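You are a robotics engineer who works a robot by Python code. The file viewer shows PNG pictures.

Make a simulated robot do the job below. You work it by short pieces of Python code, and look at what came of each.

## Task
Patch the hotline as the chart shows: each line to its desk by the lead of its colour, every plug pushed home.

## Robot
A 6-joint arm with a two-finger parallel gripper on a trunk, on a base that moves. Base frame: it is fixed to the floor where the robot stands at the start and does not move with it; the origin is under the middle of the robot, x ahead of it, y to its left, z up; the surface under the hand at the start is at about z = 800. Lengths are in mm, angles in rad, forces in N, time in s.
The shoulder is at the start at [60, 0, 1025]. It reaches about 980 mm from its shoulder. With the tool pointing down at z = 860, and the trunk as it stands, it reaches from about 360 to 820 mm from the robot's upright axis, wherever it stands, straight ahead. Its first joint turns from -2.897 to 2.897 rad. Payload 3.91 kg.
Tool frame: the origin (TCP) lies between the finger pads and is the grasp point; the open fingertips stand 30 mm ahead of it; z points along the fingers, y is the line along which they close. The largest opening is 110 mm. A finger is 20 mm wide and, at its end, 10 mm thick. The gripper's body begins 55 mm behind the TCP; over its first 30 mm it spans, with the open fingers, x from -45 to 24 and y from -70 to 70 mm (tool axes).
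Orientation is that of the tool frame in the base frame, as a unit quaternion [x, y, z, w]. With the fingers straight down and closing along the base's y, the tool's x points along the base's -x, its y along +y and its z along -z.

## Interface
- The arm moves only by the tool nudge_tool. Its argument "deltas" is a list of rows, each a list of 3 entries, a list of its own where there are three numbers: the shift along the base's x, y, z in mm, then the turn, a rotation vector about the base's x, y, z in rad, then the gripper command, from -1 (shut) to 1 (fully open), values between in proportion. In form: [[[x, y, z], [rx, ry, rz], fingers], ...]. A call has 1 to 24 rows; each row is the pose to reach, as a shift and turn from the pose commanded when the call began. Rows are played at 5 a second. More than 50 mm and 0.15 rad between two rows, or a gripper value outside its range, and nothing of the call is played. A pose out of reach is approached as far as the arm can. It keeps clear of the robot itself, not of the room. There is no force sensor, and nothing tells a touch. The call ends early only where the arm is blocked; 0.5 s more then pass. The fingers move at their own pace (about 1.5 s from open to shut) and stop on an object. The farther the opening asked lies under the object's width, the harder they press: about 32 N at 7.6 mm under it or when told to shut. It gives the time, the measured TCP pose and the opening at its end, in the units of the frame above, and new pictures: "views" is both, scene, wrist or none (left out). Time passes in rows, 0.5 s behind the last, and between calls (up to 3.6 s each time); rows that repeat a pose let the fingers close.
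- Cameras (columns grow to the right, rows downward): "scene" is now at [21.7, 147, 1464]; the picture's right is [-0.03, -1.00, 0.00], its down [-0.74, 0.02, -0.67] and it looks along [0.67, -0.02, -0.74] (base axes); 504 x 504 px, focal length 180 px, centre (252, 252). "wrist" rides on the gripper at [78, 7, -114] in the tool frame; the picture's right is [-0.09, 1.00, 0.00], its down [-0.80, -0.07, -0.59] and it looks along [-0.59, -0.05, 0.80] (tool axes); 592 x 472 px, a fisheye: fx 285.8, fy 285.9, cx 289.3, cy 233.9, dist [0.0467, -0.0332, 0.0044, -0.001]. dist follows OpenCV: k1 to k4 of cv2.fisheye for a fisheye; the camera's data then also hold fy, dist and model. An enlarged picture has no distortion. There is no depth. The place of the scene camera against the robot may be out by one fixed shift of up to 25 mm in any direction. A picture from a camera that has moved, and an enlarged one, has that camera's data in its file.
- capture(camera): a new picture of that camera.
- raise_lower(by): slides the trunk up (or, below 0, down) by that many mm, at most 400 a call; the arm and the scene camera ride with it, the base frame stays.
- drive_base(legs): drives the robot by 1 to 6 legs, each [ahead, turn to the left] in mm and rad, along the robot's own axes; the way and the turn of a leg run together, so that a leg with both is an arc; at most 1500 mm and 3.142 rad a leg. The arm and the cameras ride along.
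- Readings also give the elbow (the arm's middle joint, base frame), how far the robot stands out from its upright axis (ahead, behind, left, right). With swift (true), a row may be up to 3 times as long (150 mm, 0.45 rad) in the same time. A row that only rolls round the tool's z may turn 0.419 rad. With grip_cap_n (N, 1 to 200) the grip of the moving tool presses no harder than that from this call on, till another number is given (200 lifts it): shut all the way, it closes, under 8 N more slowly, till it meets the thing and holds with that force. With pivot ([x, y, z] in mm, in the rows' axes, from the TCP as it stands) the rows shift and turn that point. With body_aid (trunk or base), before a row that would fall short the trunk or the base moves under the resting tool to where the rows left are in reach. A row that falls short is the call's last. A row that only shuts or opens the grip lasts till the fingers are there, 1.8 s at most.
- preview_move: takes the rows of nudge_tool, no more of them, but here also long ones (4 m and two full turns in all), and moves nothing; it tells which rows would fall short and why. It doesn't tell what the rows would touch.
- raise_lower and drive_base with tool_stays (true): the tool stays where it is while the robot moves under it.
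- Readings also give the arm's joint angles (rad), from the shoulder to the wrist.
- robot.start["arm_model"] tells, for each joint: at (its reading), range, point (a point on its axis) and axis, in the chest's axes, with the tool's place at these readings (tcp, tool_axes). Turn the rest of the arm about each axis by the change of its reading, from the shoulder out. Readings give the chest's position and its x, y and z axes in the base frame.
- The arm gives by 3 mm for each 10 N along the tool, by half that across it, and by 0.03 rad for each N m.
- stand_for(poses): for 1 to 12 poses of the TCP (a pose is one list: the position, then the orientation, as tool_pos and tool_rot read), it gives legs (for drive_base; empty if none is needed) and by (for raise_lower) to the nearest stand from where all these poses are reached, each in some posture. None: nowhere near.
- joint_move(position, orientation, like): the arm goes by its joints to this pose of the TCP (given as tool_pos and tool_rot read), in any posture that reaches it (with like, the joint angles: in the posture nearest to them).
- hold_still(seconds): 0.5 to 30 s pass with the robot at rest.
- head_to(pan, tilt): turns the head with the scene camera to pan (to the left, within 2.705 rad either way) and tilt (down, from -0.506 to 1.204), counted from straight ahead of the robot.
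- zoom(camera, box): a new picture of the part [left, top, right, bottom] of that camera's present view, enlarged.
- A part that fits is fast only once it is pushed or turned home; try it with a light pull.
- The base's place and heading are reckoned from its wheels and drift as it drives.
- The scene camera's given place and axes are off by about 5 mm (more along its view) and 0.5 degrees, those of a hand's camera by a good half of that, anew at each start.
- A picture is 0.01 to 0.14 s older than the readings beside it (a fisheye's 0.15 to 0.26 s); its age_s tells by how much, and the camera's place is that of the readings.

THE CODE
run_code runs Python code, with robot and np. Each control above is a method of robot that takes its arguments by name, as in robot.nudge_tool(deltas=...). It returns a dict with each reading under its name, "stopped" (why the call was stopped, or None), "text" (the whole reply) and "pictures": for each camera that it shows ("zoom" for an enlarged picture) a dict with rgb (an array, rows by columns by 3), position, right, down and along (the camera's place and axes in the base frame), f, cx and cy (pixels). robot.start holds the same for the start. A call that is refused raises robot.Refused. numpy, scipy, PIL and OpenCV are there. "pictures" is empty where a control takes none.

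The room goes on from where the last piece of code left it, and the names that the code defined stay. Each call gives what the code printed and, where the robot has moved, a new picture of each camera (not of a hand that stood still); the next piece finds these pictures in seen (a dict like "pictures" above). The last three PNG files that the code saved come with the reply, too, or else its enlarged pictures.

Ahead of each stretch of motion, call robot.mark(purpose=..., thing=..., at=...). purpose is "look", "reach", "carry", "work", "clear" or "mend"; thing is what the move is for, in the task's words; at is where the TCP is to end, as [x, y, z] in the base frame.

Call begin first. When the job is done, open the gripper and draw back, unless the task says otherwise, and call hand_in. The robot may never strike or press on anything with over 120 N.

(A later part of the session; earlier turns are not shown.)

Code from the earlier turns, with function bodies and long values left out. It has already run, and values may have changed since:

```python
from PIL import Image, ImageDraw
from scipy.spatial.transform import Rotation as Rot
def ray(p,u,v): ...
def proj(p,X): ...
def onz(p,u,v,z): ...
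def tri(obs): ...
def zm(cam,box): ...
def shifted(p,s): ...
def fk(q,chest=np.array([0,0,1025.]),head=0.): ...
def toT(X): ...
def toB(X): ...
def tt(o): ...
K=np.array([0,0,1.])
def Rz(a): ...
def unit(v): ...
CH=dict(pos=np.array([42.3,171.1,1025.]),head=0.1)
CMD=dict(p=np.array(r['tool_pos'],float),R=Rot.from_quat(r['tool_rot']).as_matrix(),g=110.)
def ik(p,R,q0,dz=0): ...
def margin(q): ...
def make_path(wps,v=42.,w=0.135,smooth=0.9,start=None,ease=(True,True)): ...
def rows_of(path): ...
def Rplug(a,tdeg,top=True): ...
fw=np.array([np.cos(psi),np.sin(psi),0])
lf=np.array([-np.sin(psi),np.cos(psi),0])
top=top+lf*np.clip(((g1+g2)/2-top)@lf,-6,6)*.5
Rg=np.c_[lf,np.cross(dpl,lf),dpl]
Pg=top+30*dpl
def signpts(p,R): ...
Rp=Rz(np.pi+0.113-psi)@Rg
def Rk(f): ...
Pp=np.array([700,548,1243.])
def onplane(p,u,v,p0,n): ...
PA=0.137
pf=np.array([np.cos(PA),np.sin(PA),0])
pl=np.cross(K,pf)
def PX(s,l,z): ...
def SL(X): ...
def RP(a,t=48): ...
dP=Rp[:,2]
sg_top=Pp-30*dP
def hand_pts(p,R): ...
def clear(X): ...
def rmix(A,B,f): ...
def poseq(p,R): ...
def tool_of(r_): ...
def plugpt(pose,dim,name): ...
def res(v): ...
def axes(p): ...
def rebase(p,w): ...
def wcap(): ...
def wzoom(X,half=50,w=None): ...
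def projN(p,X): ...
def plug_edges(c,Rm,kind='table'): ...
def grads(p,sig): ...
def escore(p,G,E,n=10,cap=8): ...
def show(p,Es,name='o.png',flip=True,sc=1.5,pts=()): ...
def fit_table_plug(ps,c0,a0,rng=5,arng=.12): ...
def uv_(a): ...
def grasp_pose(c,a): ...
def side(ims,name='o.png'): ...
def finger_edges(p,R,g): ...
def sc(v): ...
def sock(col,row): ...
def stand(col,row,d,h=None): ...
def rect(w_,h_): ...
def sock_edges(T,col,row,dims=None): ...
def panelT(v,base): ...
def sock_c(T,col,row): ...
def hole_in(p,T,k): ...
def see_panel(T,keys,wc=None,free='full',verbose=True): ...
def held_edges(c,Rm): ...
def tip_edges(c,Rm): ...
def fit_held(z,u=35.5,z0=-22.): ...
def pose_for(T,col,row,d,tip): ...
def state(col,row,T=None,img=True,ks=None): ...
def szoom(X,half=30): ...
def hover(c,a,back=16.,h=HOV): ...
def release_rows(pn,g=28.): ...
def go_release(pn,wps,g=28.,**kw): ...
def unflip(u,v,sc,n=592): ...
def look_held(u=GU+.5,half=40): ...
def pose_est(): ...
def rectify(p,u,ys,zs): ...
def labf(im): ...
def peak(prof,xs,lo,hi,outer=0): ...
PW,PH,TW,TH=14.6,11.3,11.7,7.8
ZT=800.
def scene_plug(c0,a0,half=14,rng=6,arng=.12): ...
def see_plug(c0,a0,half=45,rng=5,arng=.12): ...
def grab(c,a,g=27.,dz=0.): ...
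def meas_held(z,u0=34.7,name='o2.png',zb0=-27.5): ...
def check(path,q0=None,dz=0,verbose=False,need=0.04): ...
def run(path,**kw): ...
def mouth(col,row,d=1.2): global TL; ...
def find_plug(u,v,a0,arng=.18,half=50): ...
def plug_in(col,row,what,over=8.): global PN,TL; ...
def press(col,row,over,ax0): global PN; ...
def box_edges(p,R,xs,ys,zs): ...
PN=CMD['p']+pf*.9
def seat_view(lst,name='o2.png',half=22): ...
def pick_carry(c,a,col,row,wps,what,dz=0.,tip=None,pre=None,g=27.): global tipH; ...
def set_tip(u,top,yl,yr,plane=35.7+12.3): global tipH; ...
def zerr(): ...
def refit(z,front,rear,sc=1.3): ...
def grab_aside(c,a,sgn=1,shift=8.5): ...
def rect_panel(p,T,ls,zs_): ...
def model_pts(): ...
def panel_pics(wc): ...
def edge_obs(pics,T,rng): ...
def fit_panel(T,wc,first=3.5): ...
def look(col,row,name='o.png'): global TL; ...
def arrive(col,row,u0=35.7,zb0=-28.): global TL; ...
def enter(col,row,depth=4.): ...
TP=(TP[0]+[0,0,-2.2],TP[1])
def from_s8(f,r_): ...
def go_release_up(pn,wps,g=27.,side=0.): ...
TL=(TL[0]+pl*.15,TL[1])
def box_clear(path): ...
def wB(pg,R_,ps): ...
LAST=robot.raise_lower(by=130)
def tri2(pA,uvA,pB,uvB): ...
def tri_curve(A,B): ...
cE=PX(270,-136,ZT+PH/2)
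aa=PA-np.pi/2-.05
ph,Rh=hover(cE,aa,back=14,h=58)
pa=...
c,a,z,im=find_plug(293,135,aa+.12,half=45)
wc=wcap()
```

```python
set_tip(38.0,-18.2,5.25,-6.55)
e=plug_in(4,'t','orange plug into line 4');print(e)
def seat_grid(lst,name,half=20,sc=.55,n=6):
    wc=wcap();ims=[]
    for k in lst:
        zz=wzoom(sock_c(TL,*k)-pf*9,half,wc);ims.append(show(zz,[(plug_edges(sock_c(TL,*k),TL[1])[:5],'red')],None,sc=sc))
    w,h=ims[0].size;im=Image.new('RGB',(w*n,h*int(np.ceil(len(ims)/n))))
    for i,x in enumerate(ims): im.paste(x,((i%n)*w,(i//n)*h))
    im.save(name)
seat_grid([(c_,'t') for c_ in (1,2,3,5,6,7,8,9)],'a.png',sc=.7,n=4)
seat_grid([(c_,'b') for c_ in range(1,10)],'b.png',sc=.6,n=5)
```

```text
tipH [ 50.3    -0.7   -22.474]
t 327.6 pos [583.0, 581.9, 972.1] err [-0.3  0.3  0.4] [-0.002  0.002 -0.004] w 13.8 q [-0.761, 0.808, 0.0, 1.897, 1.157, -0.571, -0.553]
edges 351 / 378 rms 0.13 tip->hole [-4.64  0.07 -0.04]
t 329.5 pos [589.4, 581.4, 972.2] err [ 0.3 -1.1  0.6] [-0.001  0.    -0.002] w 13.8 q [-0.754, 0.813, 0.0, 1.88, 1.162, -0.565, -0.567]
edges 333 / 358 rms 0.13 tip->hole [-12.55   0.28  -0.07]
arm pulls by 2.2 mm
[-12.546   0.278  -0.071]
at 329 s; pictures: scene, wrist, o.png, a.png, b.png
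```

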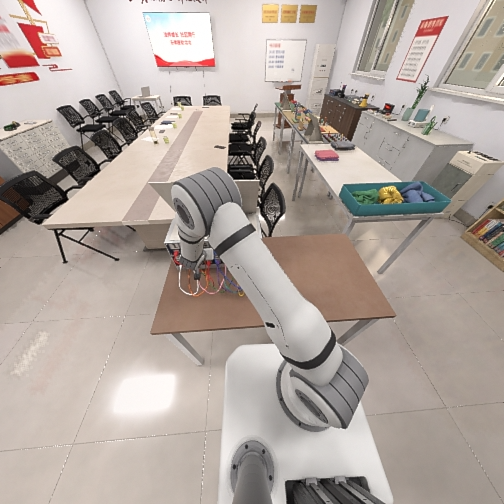

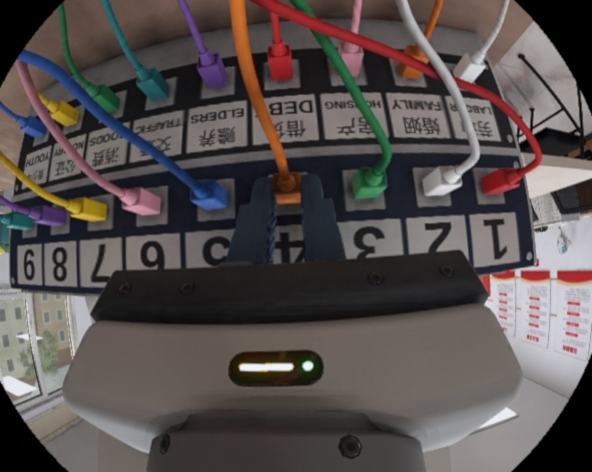

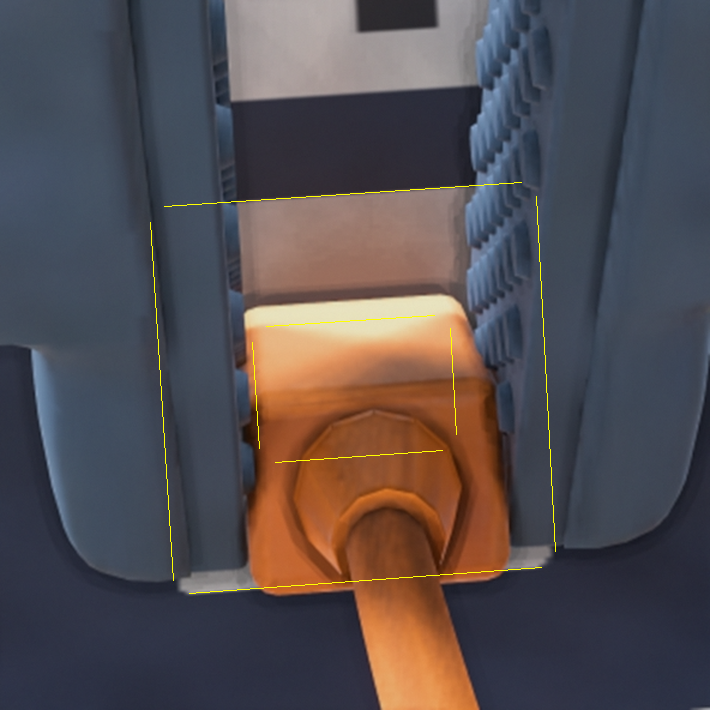

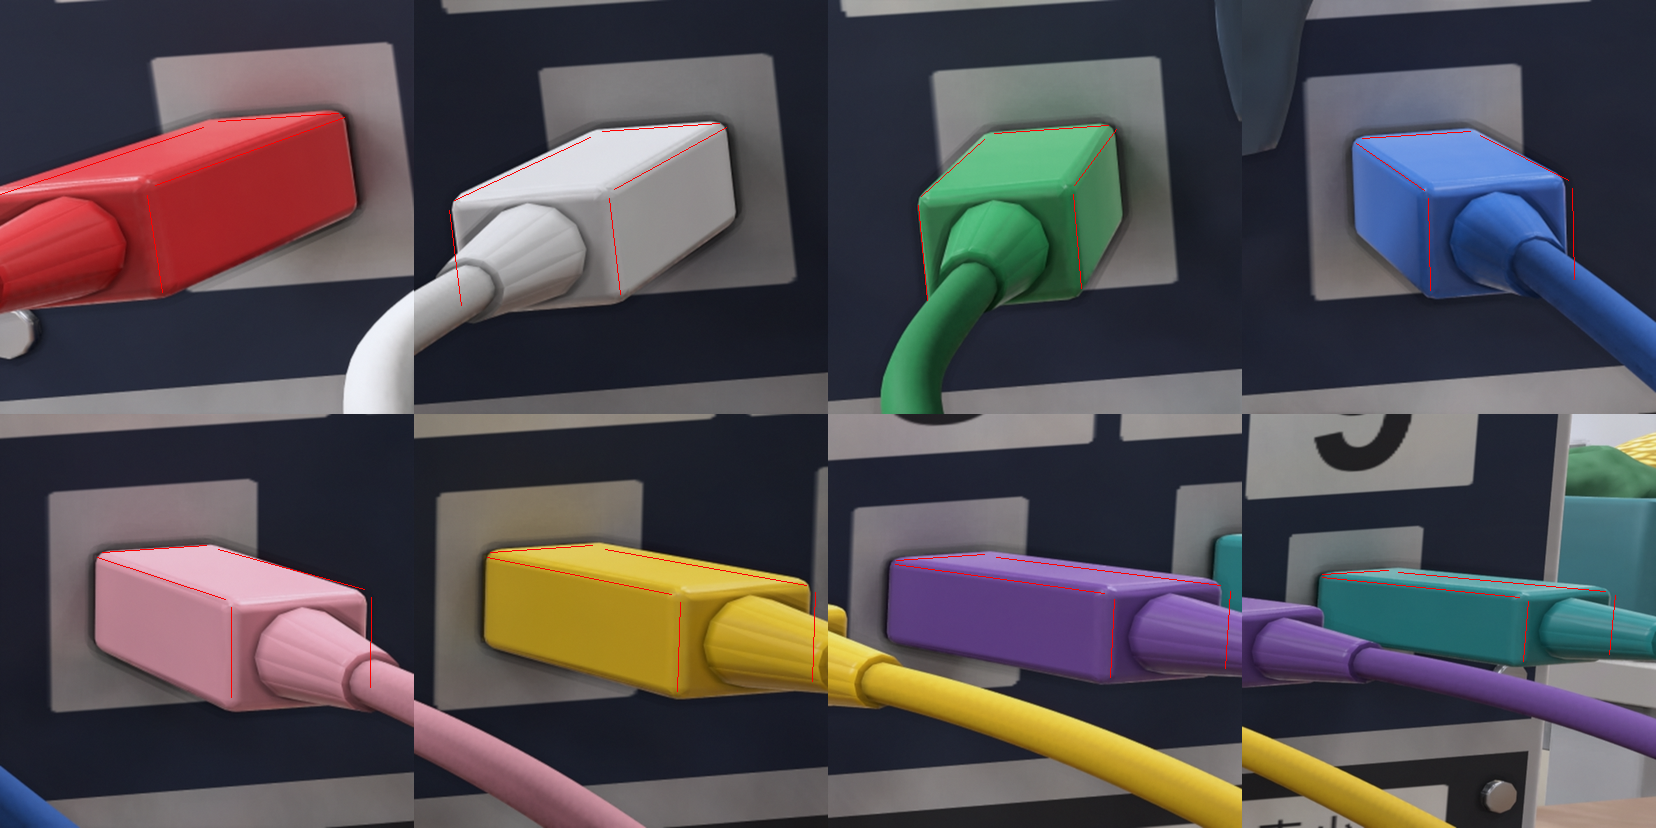

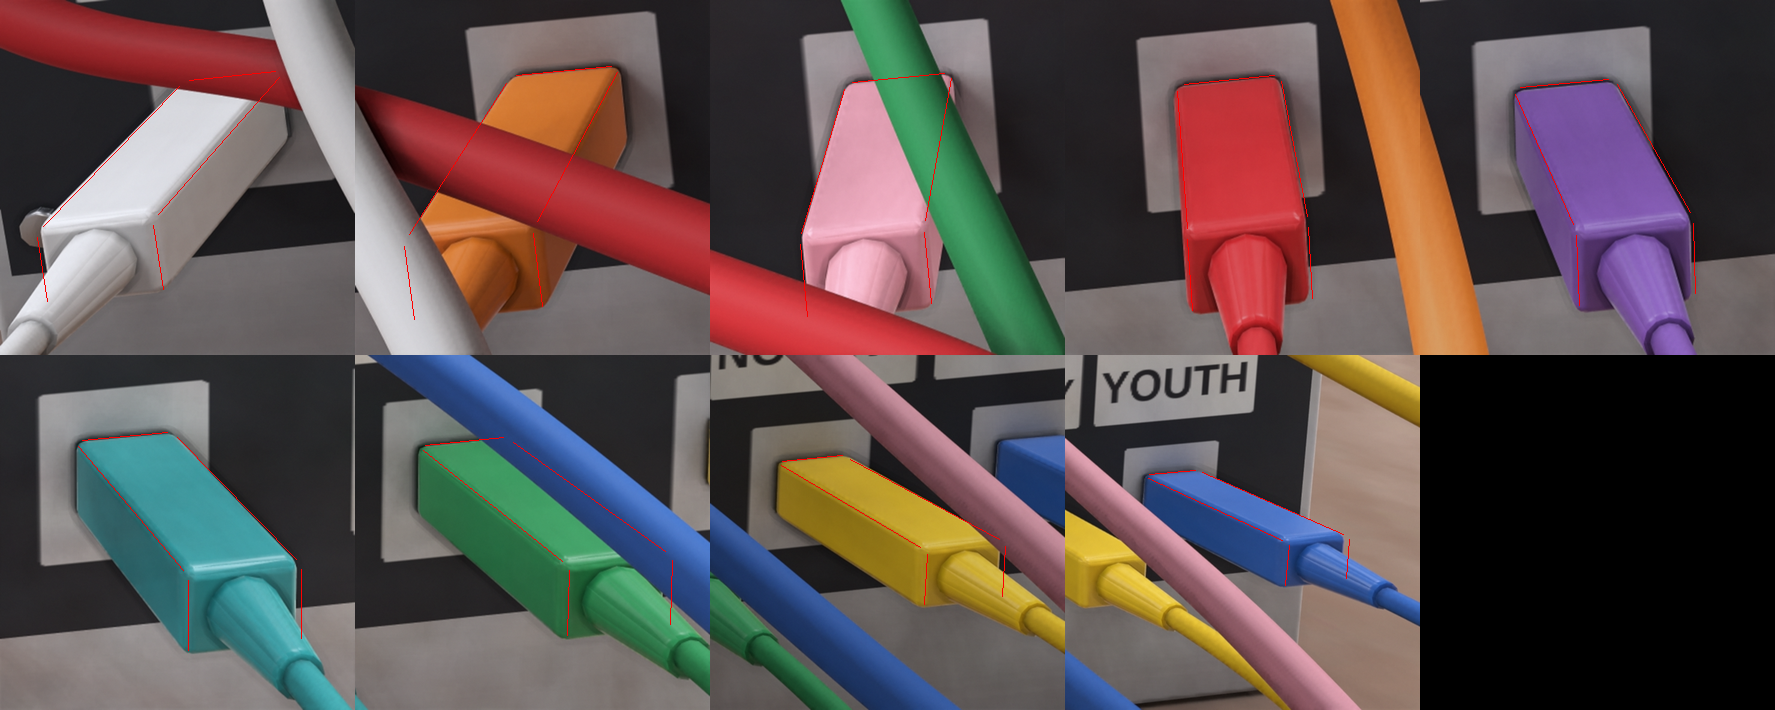

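```python
print(SL(top),SL(Pg),SL(sg_top),SL(Pp),dP,Rp.round(2))
def clr2(X):
    s,l,z=SL(X)
    d1=np.linalg.norm([max(s,0,-200-s),max(abs(l)-230,0),max(z-1008,0)])
    d2=np.linalg.norm([max(s+53-(1272-z)*41/264,0) if z<1272 else max(s+53,0),max(abs(l)-225,0),max(z-1272,0)])
    d3=np.linalg.norm([max(s-220,0),max(abs(l)-230,0),max(z-(960-max(s-70,0)*.5),0)])
    return d1,d2,d3
def jsim(qa,qb,n=25):
    Ps=[];cl=[]
    for f in np.linspace(0,1,n):
        p,R,_=fk(qa+(qb-qa)*f,CH['pos'],CH['head']);Ps.append(p);cl.append(np.array([clr2(X) for X in hand_pts(p,R)]).min(0))
    Ps=np.array(Ps);d=Ps[-1]-Ps[0];t=np.clip((Ps-Ps[0])@d/(d@d),0,1)
    return Ps,np.array(cl).min(0),np.linalg.norm(np.diff(Ps,axis=0),axis=1).sum(),np.linalg.norm(Ps-Ps[0]-np.outer(t,d),axis=1).max()
qn=np.array(LAST['joint angles']);qP=np.array([-0.527,0.571,0,1.314,-0.346,0.822,-0.874])
res=[]
for A in [(110,50,1030),(140,50,1060),(160,40,1120),(130,40,1180),(120,30,1250),(200,30,1050)]:
    qa,e=ik(PX(*A),RP(PA),qn)
    for B in [(-25,0,1340),(20,0,1340),(60,0,1330),(90,0,1300),(110,0,1250)]:
        qb_,e2=ik(PX(*B),Rp,qP)
        Ps,cl,L_,dev=jsim(qa,qb_)
        print(A,B,'qa',qa.round(2),round(e,3),'qb',qb_.round(2),round(e2,3),'clear',cl.round(0),'len',round(L_),'dev',round(dev))
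```

```text
[  86.607  -32.944 1063.5  ] [ 101.594  -32.329 1037.519] [ -53.637    3.213 1268.981] [ -68.633    2.853 1243.   ] [ 0.497  0.056 -0.866] [[ 0.11 -0.86  0.5 ]
 [-0.99 -0.1   0.06]
 [ 0.   -0.5  -0.87]]
(110, 50, 1030) (-25, 0, 1340) qa [-0.86  0.61  0.    2.08  1.27 -0.6  -0.59] 0.0 qb [-0.56  0.43  0.    1.27 -0.31  1.01 -0.92] 0.0 clear [61.  4. 55.] len 455 dev 137
(110, 50, 1030) (20, 0, 1340) qa [-0.86  0.61  0.    2.08  1.27 -0.6  -0.59] 0.0 qb [-0.6   0.32  0.    1.42 -0.34  0.97 -0.85] 0.0 clear [67. 42. 55.] len 435 dev 131
(110, 50, 1030) (60, 0, 1330) qa [-0.86  0.61  0.    2.08  1.27 -0.6  -0.59] 0.0 qb [-0.64  0.24  0.    1.57 -0.38  0.93 -0.78] 0.0 clear [71. 73. 55.] len 414 dev 125
(110, 50, 1030) (90, 0, 1300) qa [-0.86  0.61  0.    2.08  1.27 -0.6  -0.59] 0.0 qb [-0.68  0.2   0.    1.71 -0.42  0.85 -0.69] 0.0 clear [74. 81. 55.] len 379 dev 118
(110, 50, 1030) (110, 0, 1250) qa [-0.86  0.61  0.    2.08  1.27 -0.6  -0.59] 0.0 qb [-0.71  0.19  0.    1.85 -0.49  0.74 -0.57] 0.0 clear [76. 86. 55.] len 329 dev 107
(140, 50, 1060) (-25, 0, 1340) qa [-0.91  0.52  0.    2.14  1.37 -0.62 -0.66] 0.0 qb [-0.56  0.43  0.    1.27 -0.31  1.01 -0.92] 0.0 clear [100.  10. 100.] len 456 dev 145
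(140, 50, 1060) (20, 0, 1340) qa [-0.91  0.52  0.    2.14  1.37 -0.62 -0.66] 0.0 qb [-0.6   0.32  0.    1.42 -0.34  0.97 -0.85] 0.0 clear [106.  47. 100.] len 431 dev 138
(140, 50, 1060) (60, 0, 1330) qa [-0.91  0.52  0.    2.14  1.37 -0.62 -0.66] 0.0 qb [-0.64  0.24  0.    1.57 -0.38  0.93 -0.78] 0.0 clear [109.  80. 100.] len 405 dev 131
(140, 50, 1060) (90, 0, 1300) qa [-0.91  0.52  0.    2.14  1.37 -0.62 -0.66] 0.0 qb [-0.68  0.2   0.    1.71 -0.42  0.85 -0.69] 0.0 clear [112.  99. 100.] len 367 dev 122
(140, 50, 1060) (110, 0, 1250) qa [-0.91  0.52  0.    2.14  1.37 -0.62 -0.66] 0.0 qb [-0.71  0.19  0.    1.85 -0.49  0.74 -0.57] 0.0 clear [113. 113. 100.] len 316 dev 111
(160, 40, 1120) (-25, 0, 1340) qa [-0.93  0.36  0.    2.18  1.56 -0.62 -0.87] 0.0 qb [-0.56  0.43  0.    1.27 -0.31  1.01 -0.92] 0.0 clear [154.  22. 170.] len 436 dev 155
(160, 40, 1120) (20, 0, 1340) qa [-0.93  0.36  0.    2.18  1.56 -0.62 -0.87] 0.0 qb [-0.6   0.32  0.    1.42 -0.34  0.97 -0.85] 0.0 clear [158.  54. 170.] len 406 dev 146
(160, 40, 1120) (60, 0, 1330) qa [-0.93  0.36  0.    2.18  1.56 -0.62 -0.87] 0.0 qb [-0.64  0.24  0.    1.57 -0.38  0.93 -0.78] 0.0 clear [160.  83. 170.] len 377 dev 139
(160, 40, 1120) (90, 0, 1300) qa [-0.93  0.36  0.    2.18  1.56 -0.62 -0.87] 0.0 qb [-0.68  0.2   0.    1.71 -0.42  0.85 -0.69] 0.0 clear [162.  99. 170.] len 338 dev 130
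(160, 40, 1120) (110, 0, 1250) qa [-0.93  0.36  0.    2.18  1.56 -0.62 -0.87] 0.0 qb [-0.71  0.19  0.    1.85 -0.49  0.74 -0.57] 0.0 clear [162. 113. 170.] len 291 dev 117
(130, 40, 1180) (-25, 0, 1340) qa [-0.87  0.28  0.    2.08  1.78 -0.6  -1.19] 0.0 qb [-0.56  0.43  0.    1.27 -0.31  1.01 -0.92] 0.0 clear [184.  32. 215.] len 391 dev 156
(130, 40, 1180) (20, 0, 1340) qa [-0.87  0.28  0.    2.08  1.78 -0.6  -1.19] 0.0 qb [-0.6   0.32  0.    1.42 -0.34  0.97 -0.85] 0.0 clear [184.  58. 215.] len 363 dev 149
(130, 40, 1180) (60, 0, 1330) qa [-0.87  0.28  0.    2.08  1.78 -0.6  -1.19] 0.0 qb [-0.64  0.24  0.    1.57 -0.38  0.93 -0.78] 0.0 clear [184.  84. 215.] len 341 dev 142
(130, 40, 1180) (90, 0, 1300) qa [-0.87  0.28  0.    2.08  1.78 -0.6  -1.19] 0.0 qb [-0.68  0.2   0.    1.71 -0.42  0.85 -0.69] 0.0 clear [184.  99. 215.] len 314 dev 133
(130, 40, 1180) (110, 0, 1250) qa [-0.87  0.28  0.    2.08  1.78 -0.6  -1.19] 0.0 qb [-0.71  0.19  0.    1.85 -0.49  0.74 -0.57] 0.0 clear [184. 113. 215.] len 284 dev 118
(120, 30, 1250) (-25, 0, 1340) qa [-0.84  0.18  0.    1.99  2.02 -0.64 -1.51] 0.0 qb [-0.56  0.43  0.    1.27 -0.31  1.01 -0.92] 0.0 clear [239.  48. 280.] len 381 dev 164
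(120, 30, 1250) (20, 0, 1340) qa [-0.84  0.18  0.    1.99  2.02 -0.64 -1.51] 0.0 qb [-0.6   0.32  0.    1.42 -0.34  0.97 -0.85] 0.0 clear [239.  63. 280.] len 357 dev 157
(120, 30, 1250) (60, 0, 1330) qa [-0.84  0.18  0.    1.99  2.02 -0.64 -1.51] 0.0 qb [-0.64  0.24  0.    1.57 -0.38  0.93 -0.78] 0.0 clear [239.  84. 280.] len 343 dev 151
(120, 30, 1250) (90, 0, 1300) qa [-0.84  0.18  0.    1.99  2.02 -0.64 -1.51] 0.0 qb [-0.68  0.2   0.    1.71 -0.42  0.85 -0.69] 0.0 clear [239.  99. 280.] len 328 dev 140
(120, 30, 1250) (110, 0, 1250) qa [-0.84  0.18  0.    1.99  2.02 -0.64 -1.51] 0.0 qb [-0.71  0.19  0.    1.85 -0.49  0.74 -0.57] 0.0 clear [235. 106. 274.] len 312 dev 118
(200, 30, 1050) (-25, 0, 1340) qa [-0.99  0.47  0.    2.3   1.31 -0.68 -0.49] 0.0 qb [-0.56  0.43  0.    1.27 -0.31  1.01 -0.92] 0.0 clear [130.  12. 118.] len 508 dev 159
(200, 30, 1050) (20, 0, 1340) qa [-0.99  0.47  0.    2.3   1.31 -0.68 -0.49] 0.0 qb [-0.6   0.32  0.    1.42 -0.34  0.97 -0.85] 0.0 clear [140.  49. 119.] len 475 dev 149
(200, 30, 1050) (60, 0, 1330) qa [-0.99  0.47  0.    2.3   1.31 -0.68 -0.49] 0.0 qb [-0.64  0.24  0.    1.57 -0.38  0.93 -0.78] 0.0 clear [149.  81. 120.] len 441 dev 141
(200, 30, 1050) (90, 0, 1300) qa [-0.99  0.47  0.    2.3   1.31 -0.68 -0.49] 0.0 qb [-0.68  0.2   0.    1.71 -0.42  0.85 -0.69] 0.0 clear [154.  99. 120.] len 397 dev 130
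(200, 30, 1050) (110, 0, 1250) qa [-0.99  0.47  0.    2.3   1.31 -0.68 -0.49] 0.0 qb [-0.71  0.19  0.    1.85 -0.49  0.74 -0.57] 0.0 clear [158. 113. 120.] len 340 dev 118
at 329 s; pictures: none, as the robot has not moved
```

```python
pA=PX(120,45,1042)
pa=go_release(PN,[(pA,RP(PA),40,.8)],g=27.)
check(pa)
robot.mark(purpose='clear',thing='orange plug in line 4',at=[float(v) for v in pA])
run(pa)
wcA=wcap();TL,n,rms,na=fit_panel(TP,wcA,4.5);print(n,na,rms)
Image.fromarray(wcA[1]['rgb']).rotate(180).resize((1184,944),Image.LANCZOS).save('b.png')
seat_view([(4,'t'),(3,'t'),(5,'t')],half=16)
```

```text
rows 8 min margin 0.45 (row 7) maxstep 0.06 err 0.0000 min|q6| 0.56 end [-0.86  0.57  0.    2.11  1.29 -0.6  -0.61]
t 331.6 pos [507.9, 563.3, 1041.3] err [ 0.5 -0.7 -0.7] [ 0.     0.004 -0.001] w 40.0 q [-0.862, 0.571, 0.0, 2.11, 1.302, -0.599, -0.618]
392 421 0.11423348289833628
at 332 s; pictures: scene, wrist, b.png, o2.png
```

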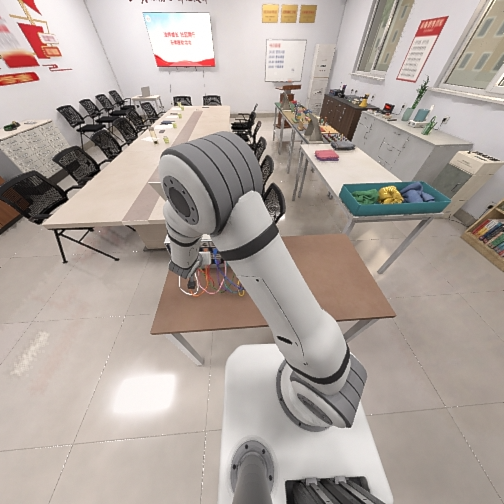

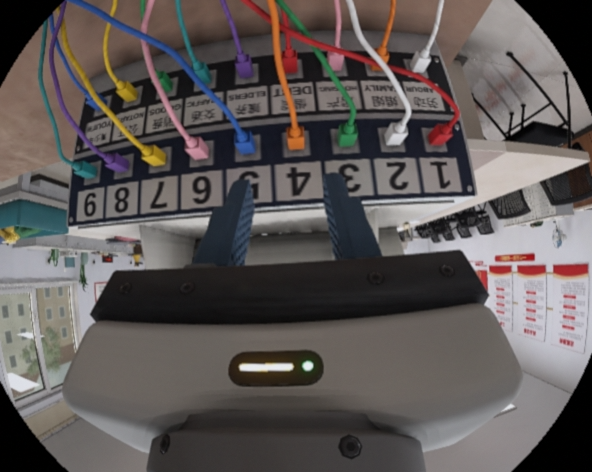

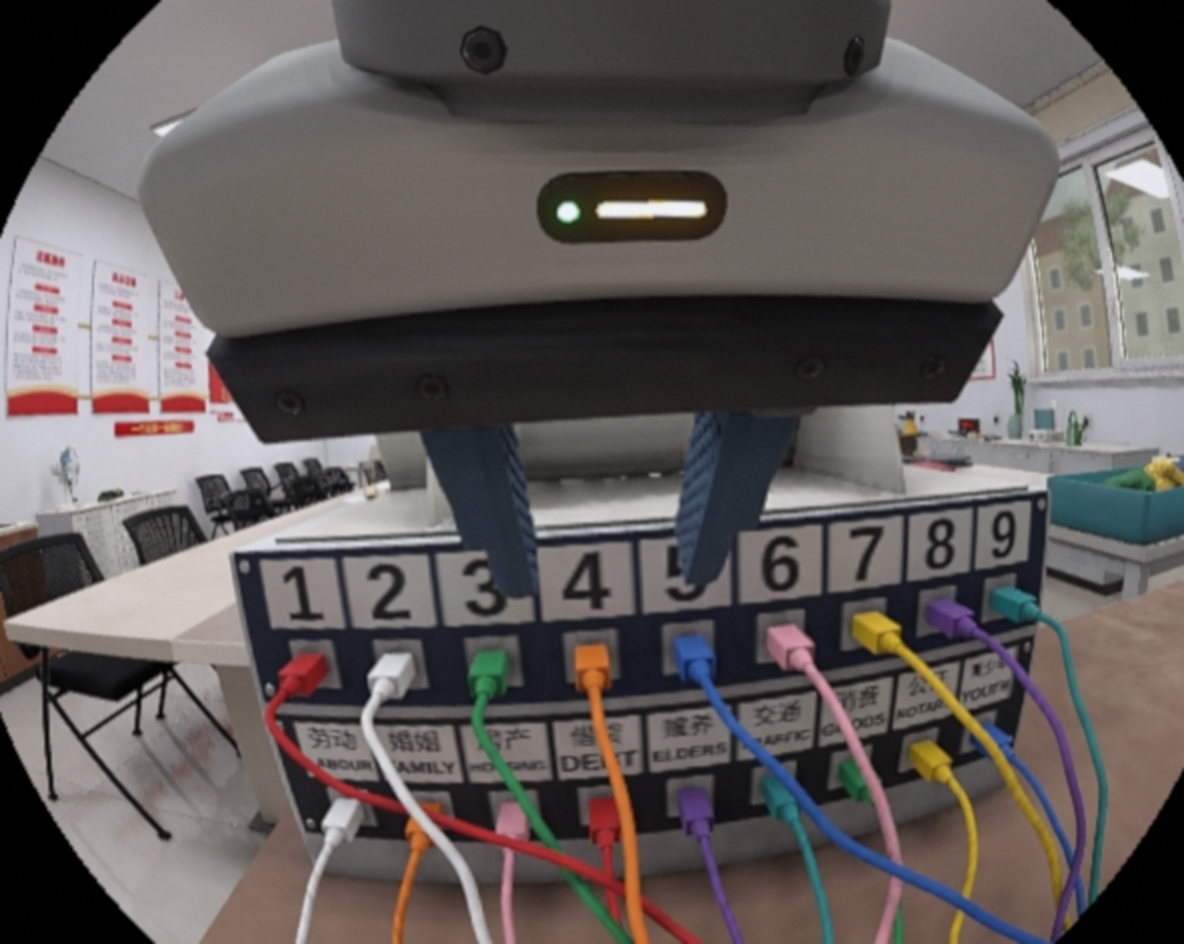

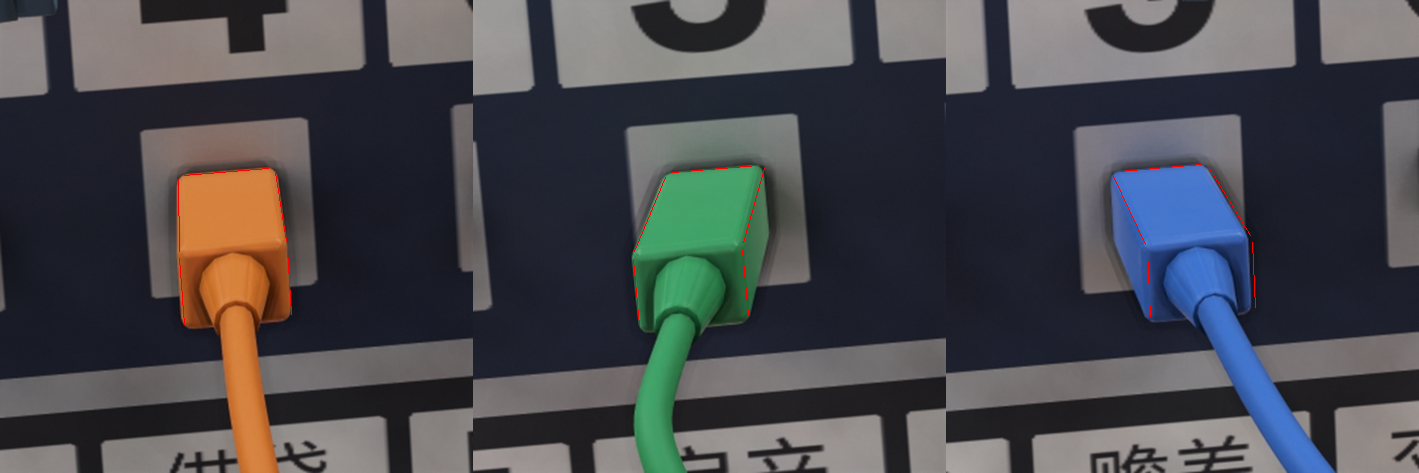

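```python
pB=PX(55,2,1333);qB,e=ik(pB,Rp,qP);qn=np.array(LAST['joint angles'])
Ps,cl,L_,dev=jsim(qn,qB);print(qB.round(2),e,cl.round(0),L_,dev,SL(Ps[12]))
assert cl.min()>55
robot.mark(purpose='reach',thing='chart',at=[float(v) for v in Pp+[0,-2,3]])
LAST=robot.joint_move(position=[float(v) for v in pB],orientation=[float(v) for v in Rot.from_matrix(Rp).as_quat()],like=[float(v) for v in qB])
print(LAST['text'])
CMD.update(p=pB.copy(),R=Rp.copy())
wcB=wcap();Image.fromarray(wcB[1]['rgb']).resize((1184,944),Image.LANCZOS).save('b.png')
s2=szoom(PX(120,0,870),62);Image.fromarray(s2['rgb']).resize((1008,1008),Image.LANCZOS).save('c.png')
```

```text
[-0.64  0.25  0.    1.54 -0.37  0.94 -0.78] 6.103172548951601e-06 [84. 74. 72.] 411.4036291472704 127.83641956028545 [  94.713  153.683 1180.971]
t: 334.4
tool_pos: [576.8, 529.6, 1333.7]
tool_rot: [0.721, -0.643, 0.172, -0.192]
gripper_width: 40.0
joint angles: [-0.641, 0.253, 0.0, 1.543, -0.372, 0.946, -0.785]
elbow: [203.5, 267.0, 1557.5]
trunk travel left (down, up): [-604.0, 6.0]
robot x, y, heading: [41.8, 171.7, 0.099]
stands out: [609.0, 260.0, 361.0, 263.0]
chest position: [42.3, 171.3, 1177.7]
chest axes: [[0.9949, 0.1006, 0.0], [-0.1006, 0.9949, 0.0], [0.0001, 0.0, 1.0]]
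head pan, tilt: [-0.031, 0.833]
at 334 s; pictures: scene, wrist, b.png, c.png
```

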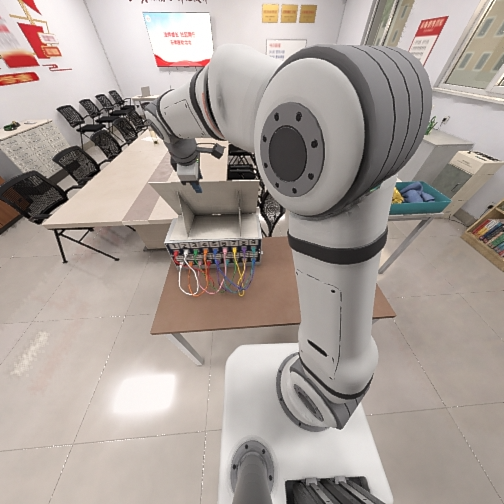

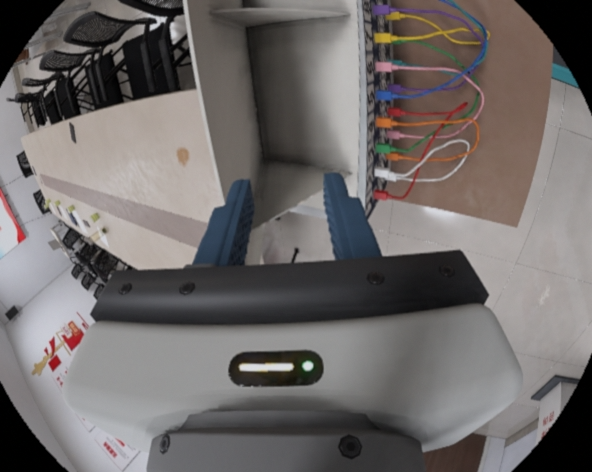

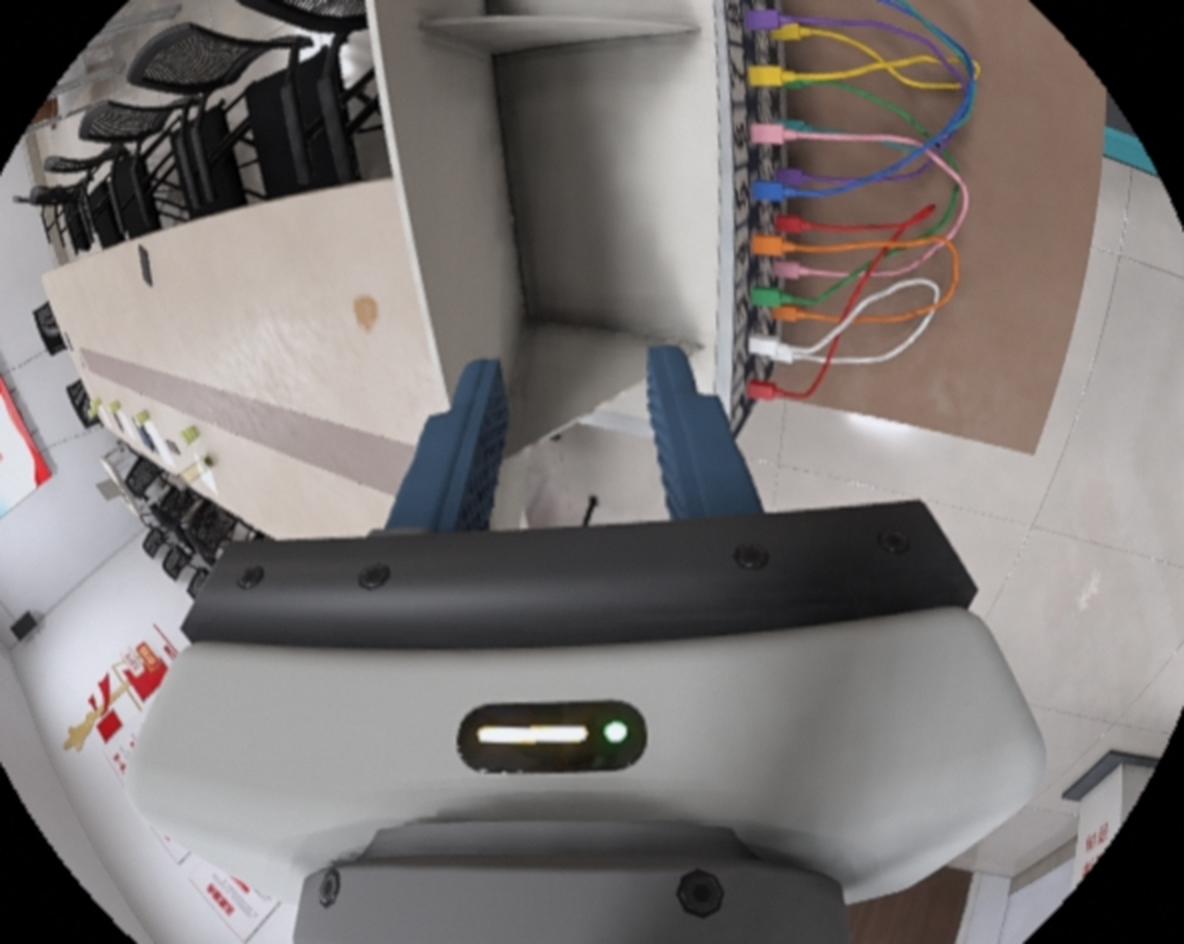

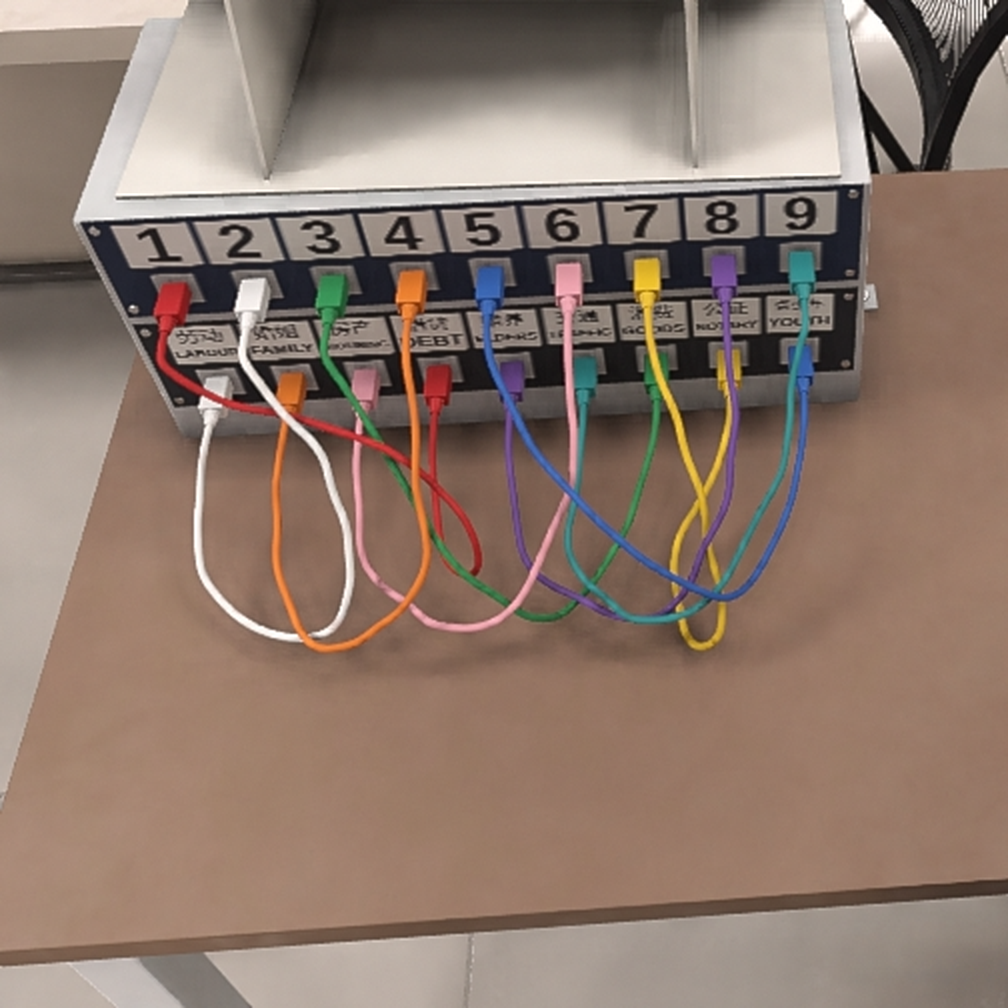

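```python
W=wcB[1]
for nm,uv in [('foot L',(118,197)),('foot R',(840,176)),('gus L',(268,180)),('gus R',(697,167))]:
    print(nm,SL(onz(s2,uv[0]/2,uv[1]/2,1011)).round(0))
for nm,uv in [('box L',(75,222)),('box R',(872,184))]:
    print(nm,SL(onz(s2,uv[0]/2,uv[1]/2,1008)).round(0))
def onl(p,u,v,l):
    o,d=ray(p,u,v);t=(l-SL(o)[1])/(d@pl);return o+d*t
gt=onz(W,697/2,30/2,1011);print('gusset tip wrist',SL(gt).round(0),SL(W['position']).round(0))
print('gusset top',SL(onl(W,420/2,24/2,-121)).round(0),'corner',SL(onz(W,495/2,55/2,1011)).round(0))
print('top edge',[SL(onz(W,u/2,v/2,1272)).round(0) for u,v in [(374,10),(398,190),(422,300),(445,400)]])
for nm,A,B in [('white',(297,636),(936,295)),('orange',(335,648),(956,275)),('pink',(460,629),(966,200)),('yellow',(703,646),(977,72)),('blue',(728,598),(972,80)),('red',(474,571),(932,208)),('green',(545,618),(955,180))]:
    X,e=tri2(s2,np.array(A)/2,W,np.array(B)/2);print(nm,SL(X).round(0),round(e,1))
print('table edge',[SL(onz(s2,u/2,v/2,800)).round(0) for u,v in [(5,950),(1000,883)]])
zz=wzoom(PX(130,-20,860),100,wcB);show(zz,[],'a.png',False,2)
s4=szoom(PX(-60,0,1150),66);show(s4,[],'b.png',False,2)
```

```text
foot L [ -15.  212. 1011.]
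foot R [  -5. -207. 1011.]
gus L [ -24.  128. 1011.]
gus R [ -18. -123. 1011.]
box L [   1.  234. 1008.]
box R [  -0. -226. 1008.]
gusset tip wrist [ -20. -123. 1011.] [ 120.  -73. 1428.]
gusset top [ -65. -121. 1232.] corner [-195. -127. 1011.]
top edge [array([ -48., -123., 1272.]), array([ -53.,  -52., 1272.]), array([ -54.,   -5., 1272.]), array([ -55.,   43., 1272.])]
white [167. 121. 816.] 15.2
orange [184.  93. 829.] 16.1
pink [184.  16. 844.] 19.9
yellow [ 190. -115.  820.] 4.8
blue [ 181. -118.  853.] 22.3
red [150.  19. 851.] 1.4
green [171. -14. 829.] 10.9
table edge [array([333., 259., 800.]), array([ 333., -269.,  800.])]
at 334 s; pictures: a.png, b.png
```

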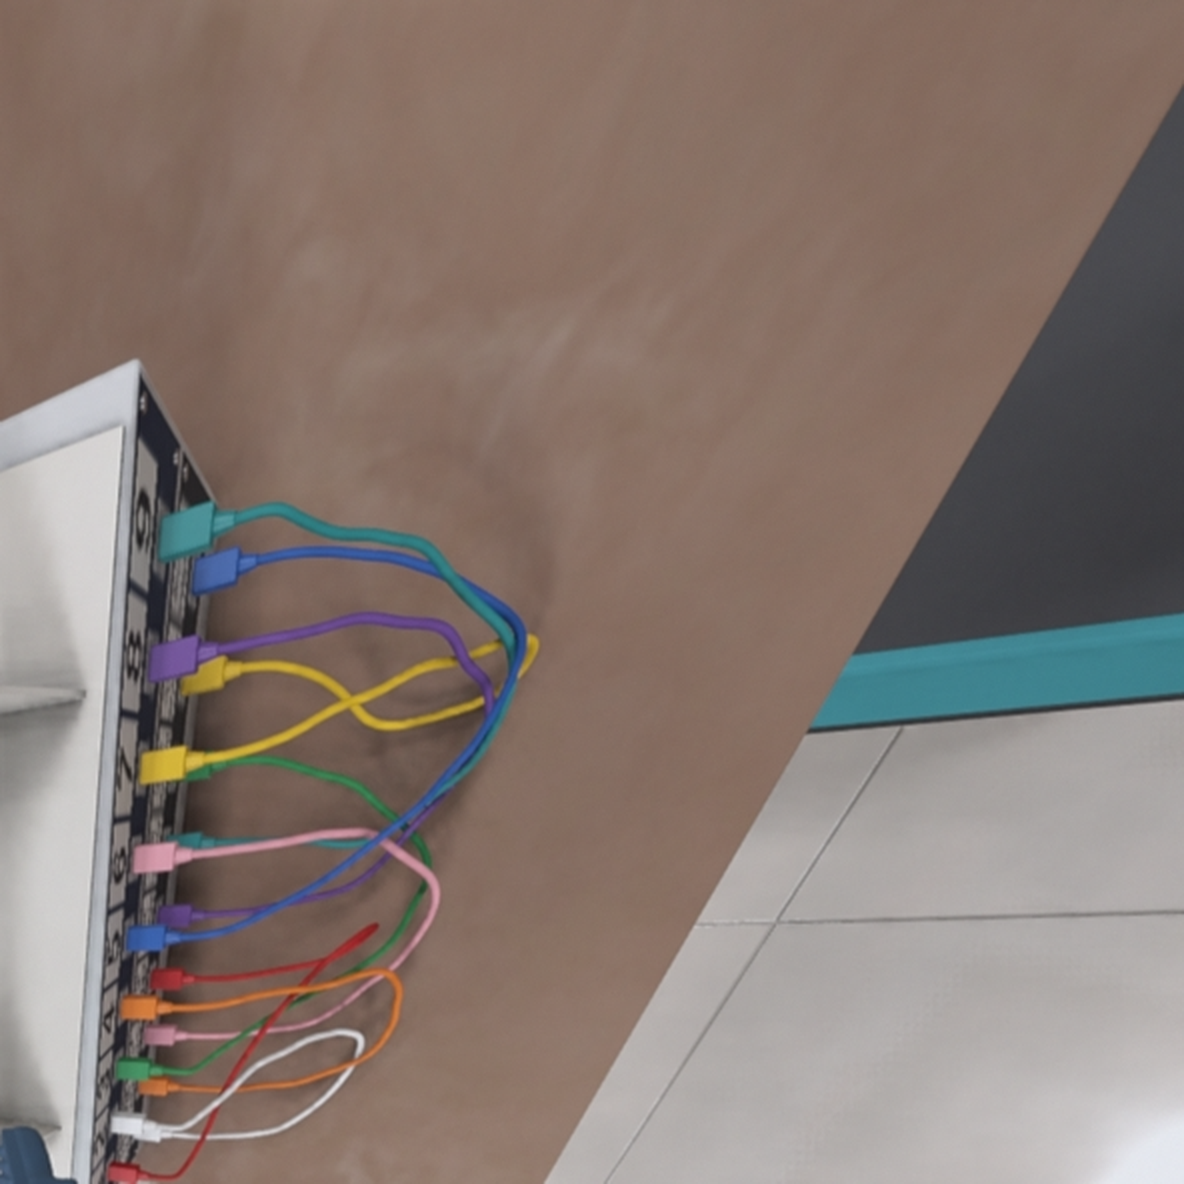

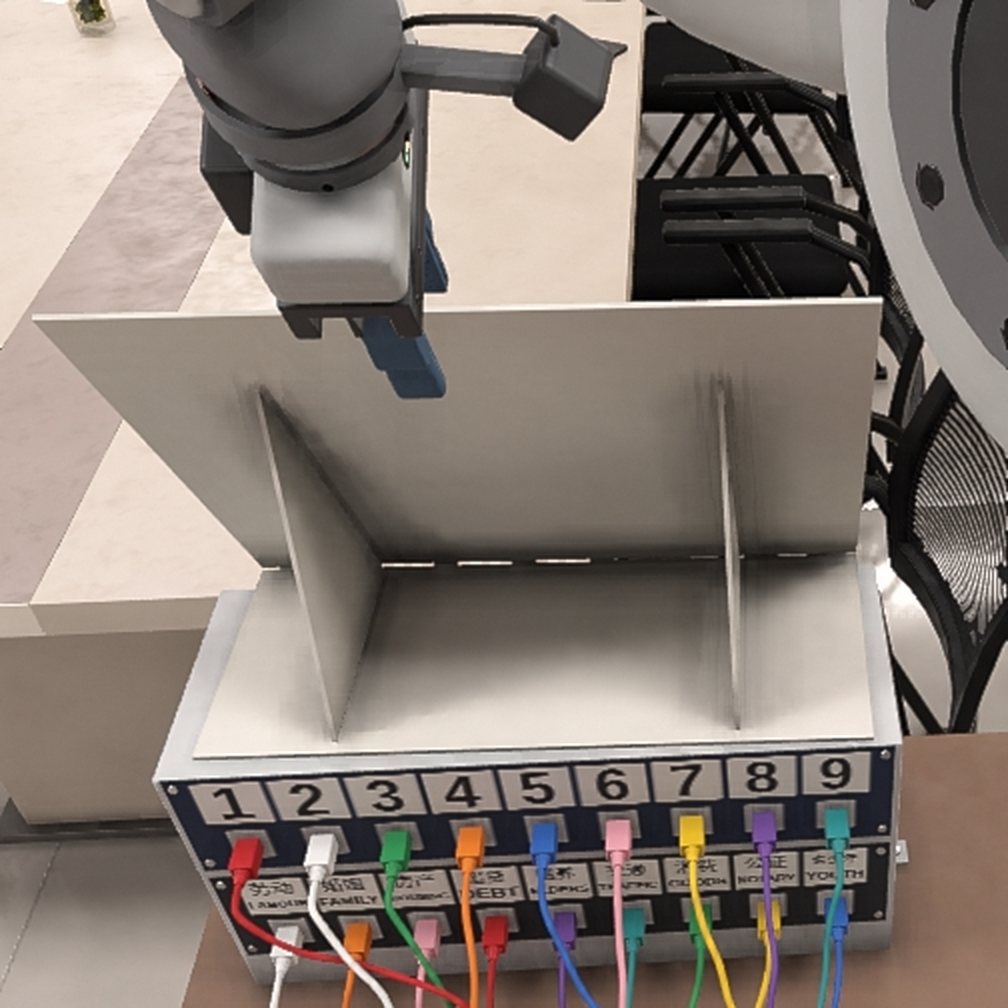

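```python
P0=np.array([700,546.5,1246.3])
def Pof(ds,dl,dz): return Pg-pf*ds+pl*dl+K*dz
DL=-20.
carry=[(P0+[-3,0,24],Rp,0,.45),(np.array([683,543,1281.]),Rk(.9),0),(np.array([592,512,1288.]),Rk(.55),0),(Pof(35,DL*.5,246),Rk(.17),0),(Pof(70,DL,215),Rg,0,.9),(Pof(135,DL,135),Rg,0,.9),(Pof(178,DL,65),Rg,0,.8),(Pof(180,DL,14),Rg,0,.6),(Pof(168,DL,4.5),Rg,0,.25)]
pin=make_path([(P0-90*dP,Rp,44,.8),(P0-45*dP,Rp,42,.6),(P0,Rp,22,.45)])
pc=make_path(carry,start=(P0,Rp,0),w=.13)
q=check(pin);q=check(pc,q)
print([int(min(clear(p+R@[0,s_*g/2,30])[1] for s_ in (1,-1))) for p,R,g in pin])
def signpts2(p,R):
    pts=[top+fw*a_+lf*b_+K*(800-top[2]) for a_ in (-152,-90,-20,41) for b_ in np.linspace(-213,213,13)]
    return np.array([p+R@Rg.T@(x-Pg) for x in pts])
for p,R,g in pc:
    S=signpts2(p,R);cl=np.array([clr2(X) for X in S]).min(0);rr=np.linalg.norm(S[:,:2]-[42,171.5],axis=1).min()
    print(SL(p).round(0),'foot z %.0f box %.0f loops %.0f robot r %.0f'%(S[:,2].min(),cl[0],cl[2],rr))
```

```text
rows 9 min margin 1.05 (row 2) maxstep 0.07 err 0.0000 min|q6| 0.84 end [-0.53  0.57  0.    1.3  -0.34  0.84 -0.89]
rows 37 min margin 0.11 (row 19) maxstep 0.14 err 0.0000 min|q6| 0.85 end [-0.54  0.52  0.    2.04  0.3   1.06  1.91]
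[78, 58, 39, 26, 19, 16, 12, 9, 9]
[ -67.    1. 1254.] foot z 1016 box 8 loops 56 robot r 644
[ -65.    1. 1265.] foot z 1027 box 19 loops 67 robot r 635
[ -60.    1. 1273.] foot z 1036 box 28 loops 76 robot r 613
[ -54.    0. 1278.] foot z 1041 box 33 loops 81 robot r 585
[ -45.   -1. 1281.] foot z 1043 box 35 loops 83 robot r 556
[ -35.   -3. 1282.] foot z 1045 box 37 loops 85 robot r 529
[ -24.   -5. 1283.] foot z 1045 box 37 loops 85 robot r 505
[ -13.   -7. 1284.] foot z 1046 box 38 loops 86 robot r 486
[  -2.   -9. 1285.] foot z 1047 box 39 loops 87 robot r 472
[   9.  -11. 1285.] foot z 1048 box 40 loops 88 robot r 464
[  20.  -13. 1286.] foot z 1049 box 41 loops 89 robot r 457
[  31.  -16. 1287.] foot z 1050 box 42 loops 90 robot r 440
[  41.  -18. 1288.] foot z 1050 box 42 loops 90 robot r 413
[  52.  -20. 1288.] foot z 1050 box 42 loops 90 robot r 391
[  62.  -23. 1287.] foot z 1050 box 42 loops 90 robot r 375
[  72.  -26. 1287.] foot z 1049 box 41 loops 89 robot r 366
[  82.  -28. 1286.] foot z 1049 box 41 loops 89 robot r 365
[  92.  -31. 1286.] foot z 1048 box 40 loops 88 robot r 371
[ 102.  -33. 1285.] foot z 1048 box 40 loops 88 robot r 383
[ 112.  -36. 1285.] foot z 1047 box 39 loops 87 robot r 400
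[ 122.  -39. 1284.] foot z 1047 box 39 loops 87 robot r 413
[ 132.  -41. 1283.] foot z 1045 box 37 loops 85 robot r 416
[ 140.  -43. 1279.] foot z 1042 box 34 loops 82 robot r 411
[ 148.  -46. 1273.] foot z 1036 box 40 loops 76 robot r 398
[ 156.  -48. 1266.] foot z 1029 box 64 loops 69 robot r 379
[ 164.  -50. 1259.] foot z 1022 box 93 loops 73 robot r 352
[ 176.  -52. 1247.] foot z 1009 box 119 loops 74 robot r 323
[ 194.  -52. 1225.] foot z 987 box 131 loops 58 robot r 297
[ 216.  -52. 1197.] foot z 959 box 152 loops 40 robot r 273
[ 238.  -52. 1168.] foot z 931 box 173 loops 22 robot r 252
[ 256.  -52. 1140.] foot z 902 box 192 loops 3 robot r 233
[ 271.  -52. 1112.] foot z 874 box 206 loops 0 robot r 219
[ 279.  -52. 1086.] foot z 848 box 214 loops 0 robot r 211
[ 280.  -52. 1064.] foot z 826 box 215 loops 0 robot r 210
[ 276.  -52. 1050.] foot z 812 box 211 loops 0 robot r 214
[ 272.  -52. 1044.] foot z 806 box 207 loops 0 robot r 218
[ 270.  -52. 1042.] foot z 804 box 205 loops 0 robot r 220
at 334 s; pictures: none, as the robot has not moved
```

```python
robot.mark(purpose='reach',thing='chart',at=[float(v) for v in P0])
run(pin+[(P0,Rp,0)])
wG=wcap();Image.fromarray(wG[1]['rgb']).resize((1184,944),Image.LANCZOS).save('b.png')
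s4=szoom(PX(-60,0,1150),66);show(s4,[],'a.png',False,1.6)
```

```text
t 337.1 pos [699.7, 547.2, 1245.8] err [-0.3  0.7 -0.5] [-0.001 -0.001  0.001] w 2.5 q [-0.525, 0.567, 0.0, 1.3, -0.337, 0.836, -0.887]
at 337 s; pictures: scene, wrist, b.png, a.png
```

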